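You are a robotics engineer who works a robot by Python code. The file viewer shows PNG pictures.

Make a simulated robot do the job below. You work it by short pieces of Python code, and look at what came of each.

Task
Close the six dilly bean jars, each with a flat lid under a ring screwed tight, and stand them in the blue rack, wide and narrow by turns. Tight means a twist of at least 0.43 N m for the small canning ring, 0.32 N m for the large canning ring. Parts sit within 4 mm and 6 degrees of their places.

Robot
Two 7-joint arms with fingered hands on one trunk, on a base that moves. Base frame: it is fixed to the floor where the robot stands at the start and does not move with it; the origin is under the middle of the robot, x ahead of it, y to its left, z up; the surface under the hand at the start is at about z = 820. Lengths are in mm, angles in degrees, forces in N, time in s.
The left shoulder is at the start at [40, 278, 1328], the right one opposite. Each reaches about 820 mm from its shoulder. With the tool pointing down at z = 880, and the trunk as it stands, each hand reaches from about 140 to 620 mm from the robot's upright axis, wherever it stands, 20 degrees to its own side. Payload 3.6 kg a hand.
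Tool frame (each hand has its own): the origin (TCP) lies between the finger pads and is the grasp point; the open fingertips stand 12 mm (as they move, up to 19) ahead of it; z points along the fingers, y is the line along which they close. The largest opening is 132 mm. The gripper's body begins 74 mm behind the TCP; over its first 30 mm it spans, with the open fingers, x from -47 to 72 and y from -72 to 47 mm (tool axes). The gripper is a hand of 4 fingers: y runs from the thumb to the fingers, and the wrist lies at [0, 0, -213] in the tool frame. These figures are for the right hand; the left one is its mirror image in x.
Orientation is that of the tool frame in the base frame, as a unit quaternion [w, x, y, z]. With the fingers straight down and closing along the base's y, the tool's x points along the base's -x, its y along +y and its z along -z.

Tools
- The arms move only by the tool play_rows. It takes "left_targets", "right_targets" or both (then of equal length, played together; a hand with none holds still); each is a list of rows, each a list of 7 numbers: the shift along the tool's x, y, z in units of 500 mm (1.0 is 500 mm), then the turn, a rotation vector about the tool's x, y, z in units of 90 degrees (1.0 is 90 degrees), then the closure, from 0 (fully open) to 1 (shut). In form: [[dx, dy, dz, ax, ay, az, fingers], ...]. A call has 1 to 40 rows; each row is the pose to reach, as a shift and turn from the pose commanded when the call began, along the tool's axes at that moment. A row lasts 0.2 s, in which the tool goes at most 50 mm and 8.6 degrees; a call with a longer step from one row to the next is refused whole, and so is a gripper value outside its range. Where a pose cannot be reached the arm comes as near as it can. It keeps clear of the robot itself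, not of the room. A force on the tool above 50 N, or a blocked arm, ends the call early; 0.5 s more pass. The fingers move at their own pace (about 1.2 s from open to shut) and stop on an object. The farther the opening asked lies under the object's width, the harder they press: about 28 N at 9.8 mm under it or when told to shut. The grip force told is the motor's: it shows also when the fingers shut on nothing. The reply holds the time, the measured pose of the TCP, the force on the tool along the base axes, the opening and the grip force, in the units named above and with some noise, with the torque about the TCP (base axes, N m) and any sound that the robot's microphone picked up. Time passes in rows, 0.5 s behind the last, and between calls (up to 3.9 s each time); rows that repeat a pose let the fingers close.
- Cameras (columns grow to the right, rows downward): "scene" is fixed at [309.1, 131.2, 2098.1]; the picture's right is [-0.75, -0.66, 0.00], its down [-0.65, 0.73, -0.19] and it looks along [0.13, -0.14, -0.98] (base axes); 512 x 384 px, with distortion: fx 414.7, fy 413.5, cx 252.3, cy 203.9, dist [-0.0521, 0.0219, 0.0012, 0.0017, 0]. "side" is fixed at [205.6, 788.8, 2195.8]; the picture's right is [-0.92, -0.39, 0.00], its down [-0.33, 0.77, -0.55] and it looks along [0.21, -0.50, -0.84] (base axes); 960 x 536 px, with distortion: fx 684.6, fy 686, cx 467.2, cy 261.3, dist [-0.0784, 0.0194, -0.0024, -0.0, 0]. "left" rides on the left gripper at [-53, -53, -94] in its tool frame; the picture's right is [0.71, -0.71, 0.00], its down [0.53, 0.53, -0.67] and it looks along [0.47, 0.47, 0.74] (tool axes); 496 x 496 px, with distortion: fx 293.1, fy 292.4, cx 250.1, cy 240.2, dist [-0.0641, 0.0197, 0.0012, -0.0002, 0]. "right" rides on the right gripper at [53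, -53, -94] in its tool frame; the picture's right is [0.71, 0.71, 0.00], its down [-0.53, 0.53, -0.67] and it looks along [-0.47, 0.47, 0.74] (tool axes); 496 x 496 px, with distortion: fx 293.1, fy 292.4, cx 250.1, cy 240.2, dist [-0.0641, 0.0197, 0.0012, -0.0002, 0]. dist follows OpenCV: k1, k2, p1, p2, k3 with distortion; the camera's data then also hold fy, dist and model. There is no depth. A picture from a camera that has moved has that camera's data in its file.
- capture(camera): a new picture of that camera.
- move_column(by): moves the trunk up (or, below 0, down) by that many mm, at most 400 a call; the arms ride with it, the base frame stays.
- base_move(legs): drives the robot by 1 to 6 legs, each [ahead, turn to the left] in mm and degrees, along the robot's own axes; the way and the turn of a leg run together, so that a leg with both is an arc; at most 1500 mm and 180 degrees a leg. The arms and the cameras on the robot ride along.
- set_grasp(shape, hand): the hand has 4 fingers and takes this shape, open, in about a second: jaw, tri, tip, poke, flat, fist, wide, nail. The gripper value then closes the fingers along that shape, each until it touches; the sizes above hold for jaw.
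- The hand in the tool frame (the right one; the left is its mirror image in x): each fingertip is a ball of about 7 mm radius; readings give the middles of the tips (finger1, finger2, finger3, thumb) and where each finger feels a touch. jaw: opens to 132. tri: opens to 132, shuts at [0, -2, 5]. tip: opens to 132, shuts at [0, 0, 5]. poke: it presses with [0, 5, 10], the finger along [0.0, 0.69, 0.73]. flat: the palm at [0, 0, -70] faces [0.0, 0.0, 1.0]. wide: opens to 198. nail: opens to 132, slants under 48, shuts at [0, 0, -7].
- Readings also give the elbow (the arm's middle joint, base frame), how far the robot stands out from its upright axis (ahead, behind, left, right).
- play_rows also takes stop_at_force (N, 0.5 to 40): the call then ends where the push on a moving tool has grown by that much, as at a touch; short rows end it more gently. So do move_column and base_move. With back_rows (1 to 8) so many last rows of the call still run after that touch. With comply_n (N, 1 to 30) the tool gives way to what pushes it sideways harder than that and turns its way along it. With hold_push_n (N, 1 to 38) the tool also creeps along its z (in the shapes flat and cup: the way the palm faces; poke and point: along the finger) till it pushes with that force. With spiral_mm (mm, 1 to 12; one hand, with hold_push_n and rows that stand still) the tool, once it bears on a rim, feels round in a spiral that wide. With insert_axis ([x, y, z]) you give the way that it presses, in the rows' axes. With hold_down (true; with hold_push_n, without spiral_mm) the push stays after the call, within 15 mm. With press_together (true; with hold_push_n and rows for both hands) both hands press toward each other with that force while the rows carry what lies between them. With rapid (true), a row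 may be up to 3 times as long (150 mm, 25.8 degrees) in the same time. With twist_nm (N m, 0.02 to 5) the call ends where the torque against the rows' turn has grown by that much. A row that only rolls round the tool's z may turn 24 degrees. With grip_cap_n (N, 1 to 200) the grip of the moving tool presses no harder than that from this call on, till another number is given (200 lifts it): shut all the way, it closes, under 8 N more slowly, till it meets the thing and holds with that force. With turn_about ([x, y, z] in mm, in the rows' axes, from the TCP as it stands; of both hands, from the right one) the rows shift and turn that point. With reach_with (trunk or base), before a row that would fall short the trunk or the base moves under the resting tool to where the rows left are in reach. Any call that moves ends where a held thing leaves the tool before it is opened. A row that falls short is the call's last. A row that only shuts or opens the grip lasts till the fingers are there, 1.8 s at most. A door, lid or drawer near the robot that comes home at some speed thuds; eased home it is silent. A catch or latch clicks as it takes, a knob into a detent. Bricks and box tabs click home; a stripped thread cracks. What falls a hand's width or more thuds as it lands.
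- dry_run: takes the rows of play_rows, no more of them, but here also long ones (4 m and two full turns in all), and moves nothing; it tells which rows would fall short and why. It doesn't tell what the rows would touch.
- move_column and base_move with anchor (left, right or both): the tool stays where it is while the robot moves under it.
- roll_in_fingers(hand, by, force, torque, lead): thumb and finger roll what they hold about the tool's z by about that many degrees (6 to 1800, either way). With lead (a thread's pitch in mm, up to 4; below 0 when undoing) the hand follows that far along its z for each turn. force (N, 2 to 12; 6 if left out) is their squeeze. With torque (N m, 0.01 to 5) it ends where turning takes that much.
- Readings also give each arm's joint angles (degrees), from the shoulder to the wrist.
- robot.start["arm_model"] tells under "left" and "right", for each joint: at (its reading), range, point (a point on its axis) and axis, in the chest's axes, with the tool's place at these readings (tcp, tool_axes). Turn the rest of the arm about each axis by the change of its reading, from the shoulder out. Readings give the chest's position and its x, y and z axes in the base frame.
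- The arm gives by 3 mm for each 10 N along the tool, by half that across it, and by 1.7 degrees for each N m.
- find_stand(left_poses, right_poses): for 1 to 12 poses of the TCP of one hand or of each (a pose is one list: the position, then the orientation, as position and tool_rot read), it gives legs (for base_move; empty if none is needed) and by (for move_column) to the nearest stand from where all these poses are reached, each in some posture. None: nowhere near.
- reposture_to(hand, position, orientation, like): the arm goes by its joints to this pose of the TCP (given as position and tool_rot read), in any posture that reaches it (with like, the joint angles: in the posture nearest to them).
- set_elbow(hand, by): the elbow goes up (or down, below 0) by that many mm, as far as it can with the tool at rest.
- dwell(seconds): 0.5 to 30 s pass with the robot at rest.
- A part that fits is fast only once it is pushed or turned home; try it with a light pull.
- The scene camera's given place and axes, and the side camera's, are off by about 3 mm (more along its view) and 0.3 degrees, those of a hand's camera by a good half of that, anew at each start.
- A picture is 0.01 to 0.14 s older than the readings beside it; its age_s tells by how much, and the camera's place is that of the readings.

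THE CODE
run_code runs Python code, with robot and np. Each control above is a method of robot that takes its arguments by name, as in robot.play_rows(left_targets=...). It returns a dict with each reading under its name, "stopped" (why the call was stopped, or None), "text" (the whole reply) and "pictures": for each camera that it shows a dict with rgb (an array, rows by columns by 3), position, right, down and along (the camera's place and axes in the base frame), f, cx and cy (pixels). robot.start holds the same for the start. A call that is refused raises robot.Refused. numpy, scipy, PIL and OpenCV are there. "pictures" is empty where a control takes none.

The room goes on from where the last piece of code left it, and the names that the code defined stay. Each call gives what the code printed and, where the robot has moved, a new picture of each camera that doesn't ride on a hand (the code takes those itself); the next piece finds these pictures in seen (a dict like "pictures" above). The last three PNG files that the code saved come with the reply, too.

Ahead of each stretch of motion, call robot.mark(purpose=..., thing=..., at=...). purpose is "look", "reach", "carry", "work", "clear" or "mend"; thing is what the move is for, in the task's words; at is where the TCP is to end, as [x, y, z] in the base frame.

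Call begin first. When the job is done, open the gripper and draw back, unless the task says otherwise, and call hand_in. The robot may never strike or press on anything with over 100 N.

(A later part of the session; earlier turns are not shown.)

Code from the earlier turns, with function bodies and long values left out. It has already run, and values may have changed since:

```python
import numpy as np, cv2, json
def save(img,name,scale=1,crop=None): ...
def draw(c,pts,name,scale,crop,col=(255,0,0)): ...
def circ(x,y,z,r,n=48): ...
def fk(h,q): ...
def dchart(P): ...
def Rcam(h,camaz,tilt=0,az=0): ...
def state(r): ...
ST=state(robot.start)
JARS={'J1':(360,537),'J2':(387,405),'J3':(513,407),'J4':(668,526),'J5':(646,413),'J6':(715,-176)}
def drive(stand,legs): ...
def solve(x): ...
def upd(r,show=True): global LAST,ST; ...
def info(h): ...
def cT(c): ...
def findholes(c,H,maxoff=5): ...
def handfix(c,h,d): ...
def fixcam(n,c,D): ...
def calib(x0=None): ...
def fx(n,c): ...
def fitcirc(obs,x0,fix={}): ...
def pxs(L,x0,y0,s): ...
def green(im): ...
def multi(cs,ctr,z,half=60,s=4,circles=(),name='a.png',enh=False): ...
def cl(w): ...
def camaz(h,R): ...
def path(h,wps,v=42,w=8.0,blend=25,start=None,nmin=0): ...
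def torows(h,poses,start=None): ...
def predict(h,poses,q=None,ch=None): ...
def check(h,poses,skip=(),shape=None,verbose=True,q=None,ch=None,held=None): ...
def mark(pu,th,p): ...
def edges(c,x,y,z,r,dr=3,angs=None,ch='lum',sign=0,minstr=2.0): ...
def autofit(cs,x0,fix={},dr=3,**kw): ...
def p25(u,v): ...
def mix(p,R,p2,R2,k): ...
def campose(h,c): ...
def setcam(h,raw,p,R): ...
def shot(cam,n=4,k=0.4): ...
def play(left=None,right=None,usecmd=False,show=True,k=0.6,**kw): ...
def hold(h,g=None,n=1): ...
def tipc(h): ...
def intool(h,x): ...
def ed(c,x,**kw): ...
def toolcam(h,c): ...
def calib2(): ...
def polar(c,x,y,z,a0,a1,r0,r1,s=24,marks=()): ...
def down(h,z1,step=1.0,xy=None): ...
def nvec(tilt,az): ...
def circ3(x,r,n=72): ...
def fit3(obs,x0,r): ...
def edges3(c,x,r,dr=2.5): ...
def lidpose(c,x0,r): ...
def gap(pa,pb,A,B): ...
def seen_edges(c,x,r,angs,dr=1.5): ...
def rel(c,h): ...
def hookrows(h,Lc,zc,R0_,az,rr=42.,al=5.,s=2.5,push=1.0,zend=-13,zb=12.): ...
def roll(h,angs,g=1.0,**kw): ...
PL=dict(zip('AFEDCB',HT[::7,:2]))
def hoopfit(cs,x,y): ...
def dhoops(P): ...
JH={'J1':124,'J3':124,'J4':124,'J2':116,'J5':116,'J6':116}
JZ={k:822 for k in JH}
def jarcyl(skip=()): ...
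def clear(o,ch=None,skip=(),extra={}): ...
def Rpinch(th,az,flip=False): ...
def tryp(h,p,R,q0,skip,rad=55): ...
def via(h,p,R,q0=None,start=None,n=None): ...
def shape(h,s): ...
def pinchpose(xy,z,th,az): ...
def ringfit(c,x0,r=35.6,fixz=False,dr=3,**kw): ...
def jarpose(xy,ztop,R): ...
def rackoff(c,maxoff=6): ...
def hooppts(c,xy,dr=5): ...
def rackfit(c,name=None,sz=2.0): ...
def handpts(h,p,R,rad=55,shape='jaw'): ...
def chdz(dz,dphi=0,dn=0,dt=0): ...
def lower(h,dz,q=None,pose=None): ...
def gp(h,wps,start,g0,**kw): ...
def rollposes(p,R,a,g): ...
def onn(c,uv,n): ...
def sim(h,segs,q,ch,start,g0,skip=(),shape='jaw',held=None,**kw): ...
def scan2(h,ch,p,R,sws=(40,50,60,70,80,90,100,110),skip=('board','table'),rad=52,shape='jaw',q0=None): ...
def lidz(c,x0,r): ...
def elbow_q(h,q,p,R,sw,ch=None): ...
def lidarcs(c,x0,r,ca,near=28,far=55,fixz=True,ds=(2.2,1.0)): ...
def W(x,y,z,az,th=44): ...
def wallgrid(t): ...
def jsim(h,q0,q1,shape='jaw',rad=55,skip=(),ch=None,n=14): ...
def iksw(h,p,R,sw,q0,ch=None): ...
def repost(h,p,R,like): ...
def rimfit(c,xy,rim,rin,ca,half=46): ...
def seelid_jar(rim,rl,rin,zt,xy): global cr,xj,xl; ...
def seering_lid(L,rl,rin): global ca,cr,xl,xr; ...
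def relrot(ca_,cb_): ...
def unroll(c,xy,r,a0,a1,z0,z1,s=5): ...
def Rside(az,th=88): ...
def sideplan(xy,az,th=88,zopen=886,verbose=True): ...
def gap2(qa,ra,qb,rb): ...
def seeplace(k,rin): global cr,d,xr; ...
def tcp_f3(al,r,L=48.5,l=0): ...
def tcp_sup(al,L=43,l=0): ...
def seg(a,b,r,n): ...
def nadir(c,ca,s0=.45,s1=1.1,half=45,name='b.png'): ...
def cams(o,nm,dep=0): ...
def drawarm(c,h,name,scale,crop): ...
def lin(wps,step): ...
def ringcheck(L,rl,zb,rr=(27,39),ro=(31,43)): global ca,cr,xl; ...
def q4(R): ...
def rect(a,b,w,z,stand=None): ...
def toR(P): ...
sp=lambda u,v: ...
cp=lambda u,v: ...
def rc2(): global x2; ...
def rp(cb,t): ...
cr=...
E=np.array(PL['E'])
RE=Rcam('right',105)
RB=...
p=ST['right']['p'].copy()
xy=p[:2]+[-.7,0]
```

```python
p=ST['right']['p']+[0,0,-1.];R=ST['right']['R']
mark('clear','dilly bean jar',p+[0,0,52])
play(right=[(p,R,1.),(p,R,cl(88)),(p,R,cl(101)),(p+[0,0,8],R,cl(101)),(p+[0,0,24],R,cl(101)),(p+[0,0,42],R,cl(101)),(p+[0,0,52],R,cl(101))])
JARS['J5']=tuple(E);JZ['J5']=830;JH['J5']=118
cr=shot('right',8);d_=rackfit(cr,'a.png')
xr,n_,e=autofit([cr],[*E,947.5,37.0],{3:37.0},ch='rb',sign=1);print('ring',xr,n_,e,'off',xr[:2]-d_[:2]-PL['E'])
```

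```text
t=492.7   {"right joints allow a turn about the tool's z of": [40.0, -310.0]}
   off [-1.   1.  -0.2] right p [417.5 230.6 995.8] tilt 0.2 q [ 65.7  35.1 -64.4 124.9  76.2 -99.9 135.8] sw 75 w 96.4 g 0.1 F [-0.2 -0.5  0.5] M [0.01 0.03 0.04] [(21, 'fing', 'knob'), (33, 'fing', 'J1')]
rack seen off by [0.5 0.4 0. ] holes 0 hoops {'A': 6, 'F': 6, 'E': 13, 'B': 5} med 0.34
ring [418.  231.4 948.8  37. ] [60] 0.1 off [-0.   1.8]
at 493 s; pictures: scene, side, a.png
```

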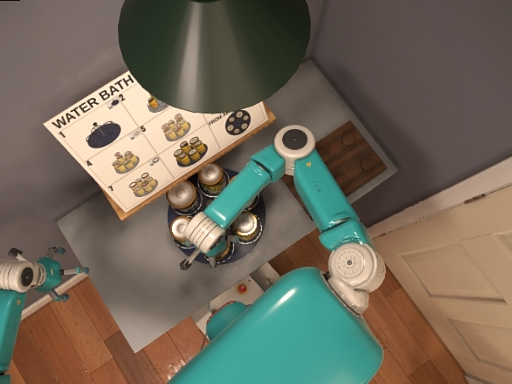

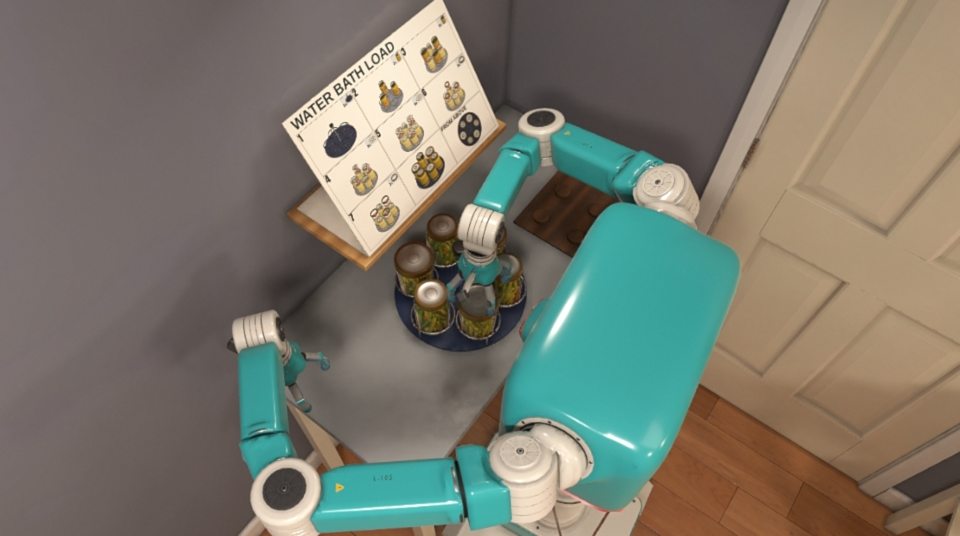

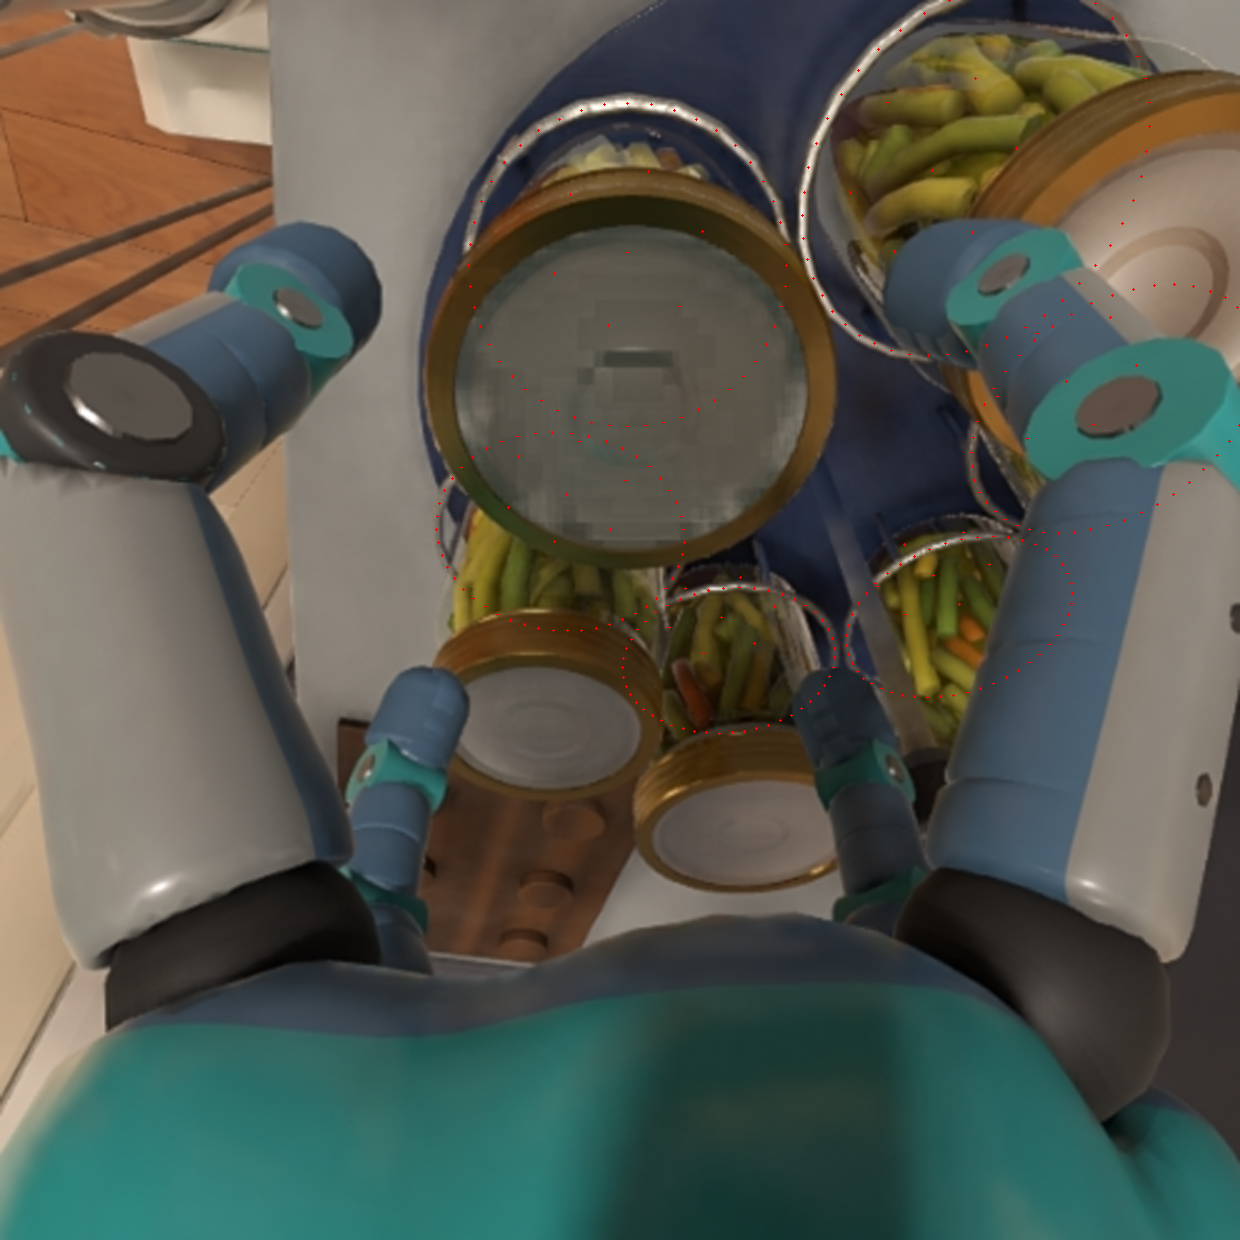

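```python
RB=path('right',[([402,195,1008],Rcam('right',112),None),([408,110,1012],Rcam('right',125),None),([428,10,1012],Rcam('right',140),cl(120)),([430,-120,1010],Rcam('right',160),0.)],v=38,blend=16)
B=check('right',RB)
t_=robot.dry_run(right_targets=torows('right',RB))['text'];print(t_[:150])
```

```text
right 11 rows; end q [ 36.8 110.  -54.1 133.2  93.3 -64.5  20.4] sw 115 lim 2 err 0.000 [(19, ('fing', 'knob'), 0), (28, ('elbow', 'casing'), 10), (31, ('fing', 'post'), 0), (32, ('fing', 'J4'), 0), (37, ('fing', 'J5'), 0)]
every row is in reach
right fingertips at the last pose, as now bent (base frame): [[377.0, -165.0, 1004.0], [444.0, -210.0, 1004.0], [399.0, -277.0,
at 493 s; pictures: scene, side
```

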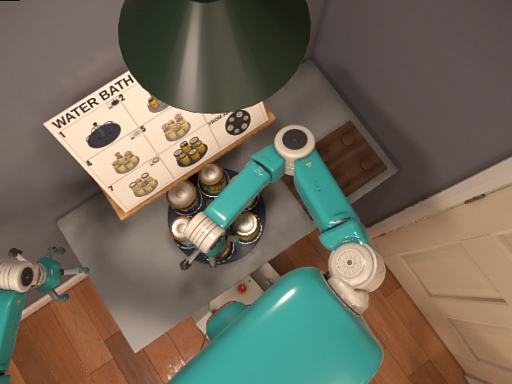

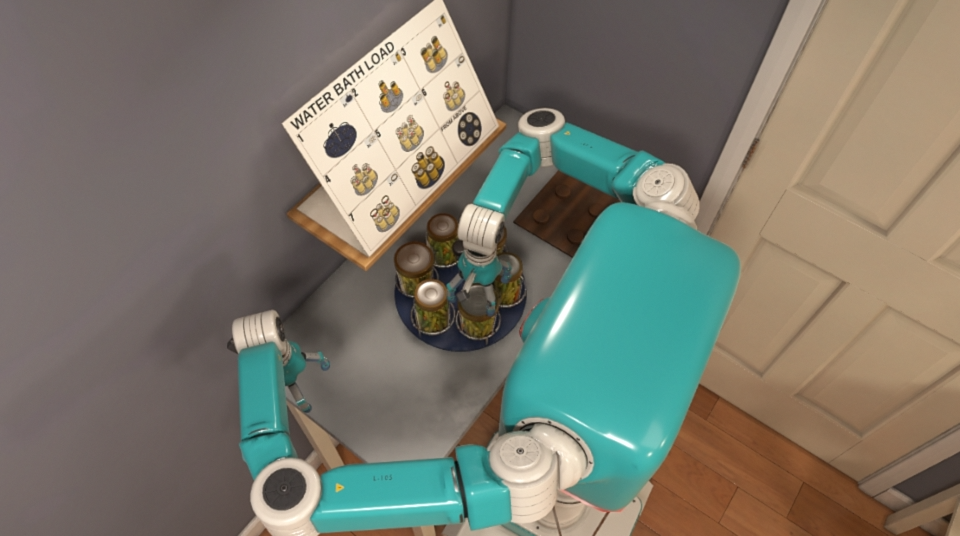

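```python
pe=[442,-70,1012]
RB=path('right',[([400,200,1010],Rcam('right',112),None),([408,110,1014],Rcam('right',125),None),([430,10,1012],Rcam('right',140),cl(120)),(pe,Rcam('right',150),0.)],v=38,blend=16)
B=check('right',RB)
mark('clear','dilly bean jar',pe)
play(right=RB)
cs=shot('scene',10);cd=shot('side',10)
save(cs['rgb'],'a.png',7,(150,145,285,280));save(cd['rgb'],'b.png',6,(375,195,545,365))
```

```text
right 10 rows; end q [ 41.5  99.3 -51.6 134.9  89.7 -73.8  41.7] sw 105 lim 2 err 0.000 [(20, ('fing', 'knob'), 0), (33, ('fing', 'J4'), 0), (33, ('fing', 'post'), 0), (38, ('fing', 'J5'), 0), (42, ('fing', 'J1'), 0)]
t=495.2   {"right joints allow a turn about the tool's z of": [130.0, -210.0]}
   off [ 2.2  1.4 -0.7] right p [ 443.3  -69.2 1011.6] tilt 0.2 q [ 46.3  99.8 -56.9 134.4  90.4 -72.7  41.2] sw 106 w 131.2 g 0.0 F [-0.2 -0.3 -0.4] M [-0.02 -0.01 -0.01] [(48, 'elbow', 'wallR'), (55, 'elbow', 'casing')]
at 495 s; pictures: scene, side, a.png, b.png
```

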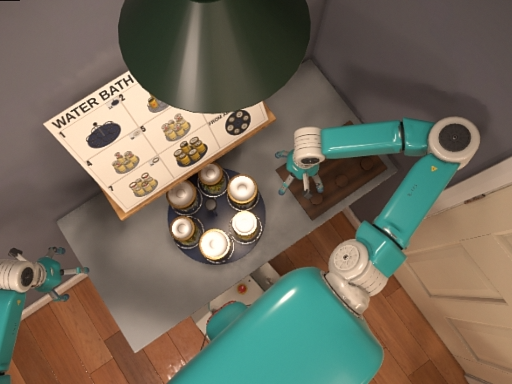

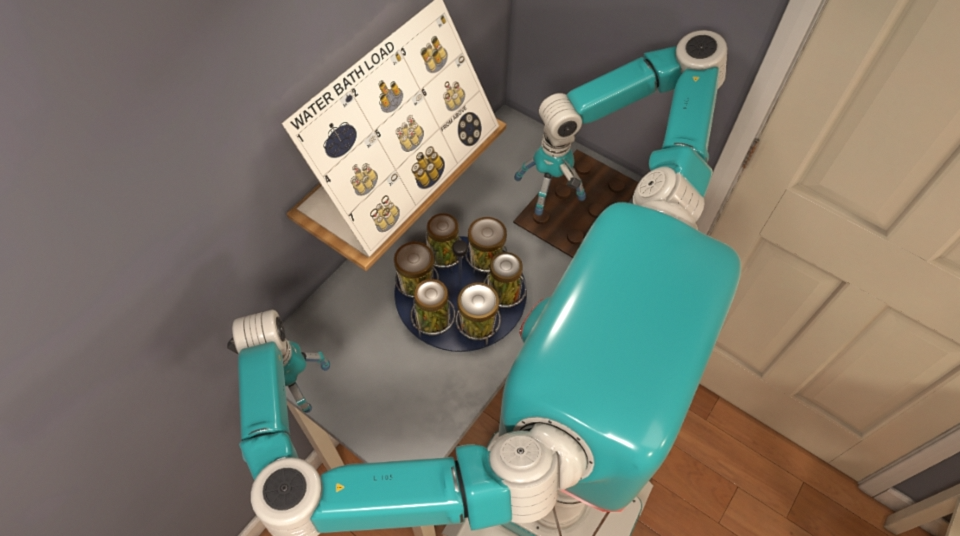

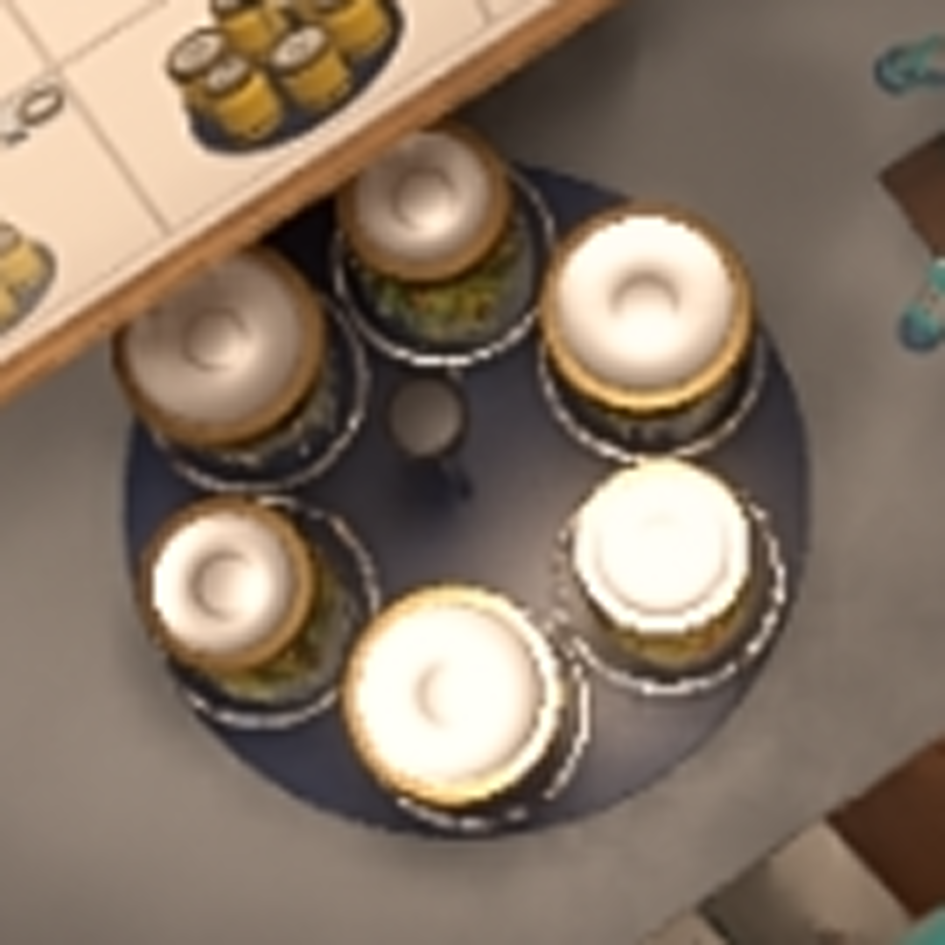

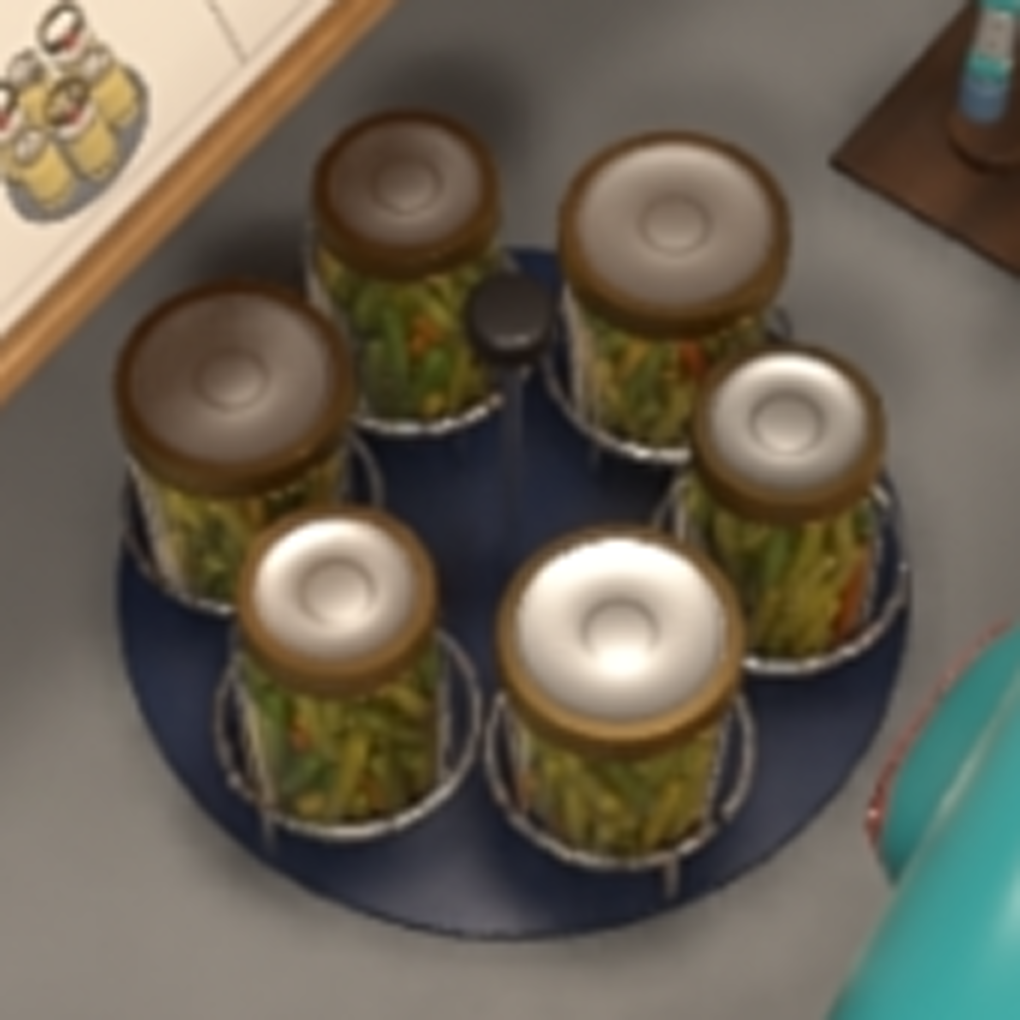

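```python
tops={'A':(947.5,37.0),'B':(955.5,29.5),'C':(947.5,37.0),'D':(955.5,29.5),'E':(947.5,37.0),'F':(955.5,29.5)}
for c,nm in ((cd,'side'),(cs,'scene')):
    try:
        d_=rackfit(c,None,sz=.3)
    except Exception as ex: print(ex);d_=np.zeros(3)
    O=[]
    for k,(z,r0) in tops.items():
        try:
            x_,n_,e=autofit([c],[*(np.array(PL[k])+d_[:2]),z,r0],{2:z},ch='rb',sign=1,dr=4)
            O.append(x_[:2]-d_[:2]-PL[k]);print(nm,k,np.round(O[-1],1),'r %.1f'%x_[3],n_,e)
        except Exception as ex: print(k,ex)
    print('mean',np.mean(O,0))
    if nm=='side': draw(c,np.vstack([circ(*(np.array(PL[k])+d_[:2]),z,r0) for k,(z,r0) in tops.items()]+[circ(*(np.array(v)+d_[:2]),863.2,47.7) for v in PL.values()]),'a.png',6,(375,195,545,365))
```

```text
rack seen off by [0. 0. 0.] holes 0 hoops {} med 0.00
side A [1.5 0.5] r 37.0 [60] 0.2
side B [ 0.9 -0.4] r 28.6 [60] 0.2
side C [ 0.5 -0.4] r 37.2 [60] 0.1
side D [ 1.3 -0.5] r 29.3 [60] 0.2
side E [ 1.5 -0.4] r 37.0 [60] 0.2
side F [0.9 0.5] r 28.9 [60] 0.1
mean [ 1.1 -0.1]
rack seen off by [0. 0. 0.] holes 0 hoops {} med 0.00
scene A [2.1 1.4] r 36.2 [35] 0.3
scene B [ 1.1 -0.5] r 27.5 [46] 0.3
scene C [ 2.8 -1.4] r 35.6 [60] 0.1
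scene D [4.5 4.9] r 29.7 [24] 0.2
scene E [0.3 1.4] r 37.2 [28] 0.3
scene F [1.2 2. ] r 28.0 [55] 0.2
mean [2.  1.3]
at 495 s; pictures: a.png
```

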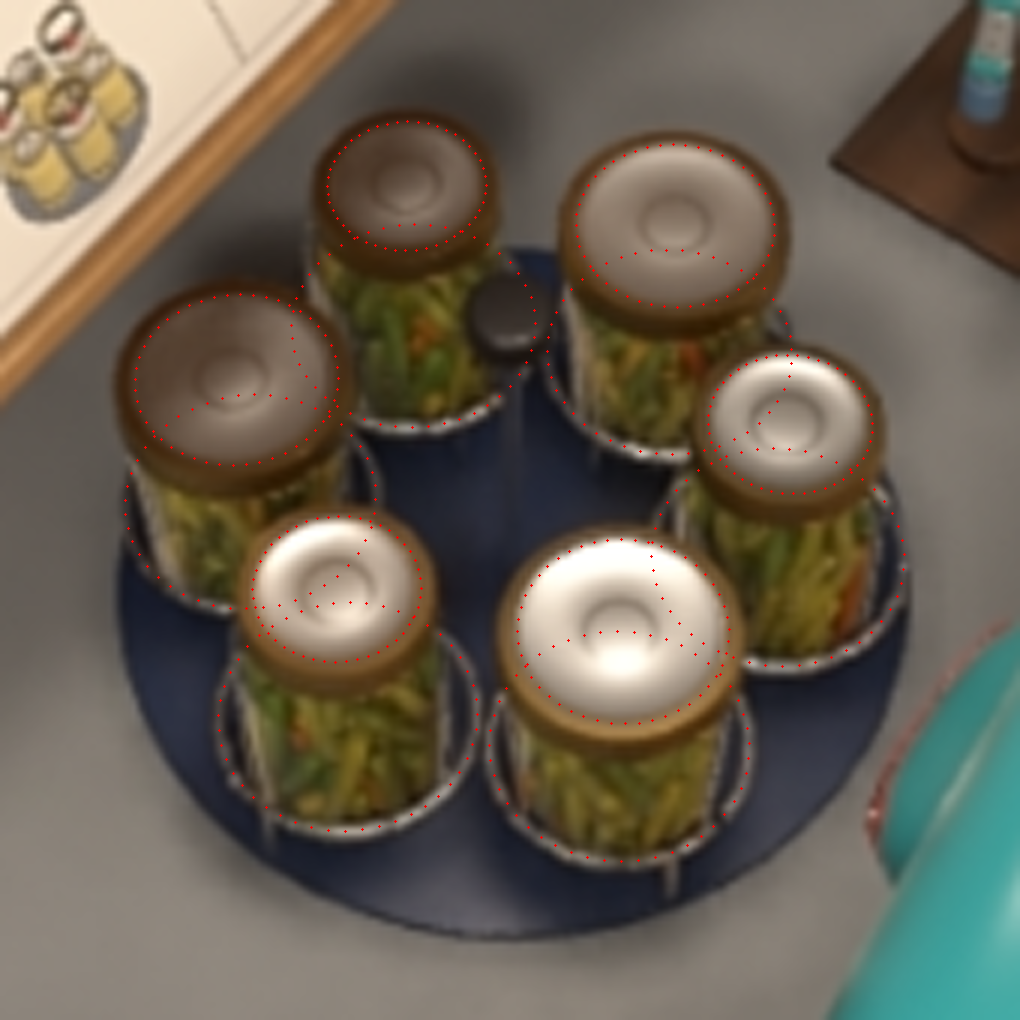

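Request:
hand_in()

```text
Handed in.
```

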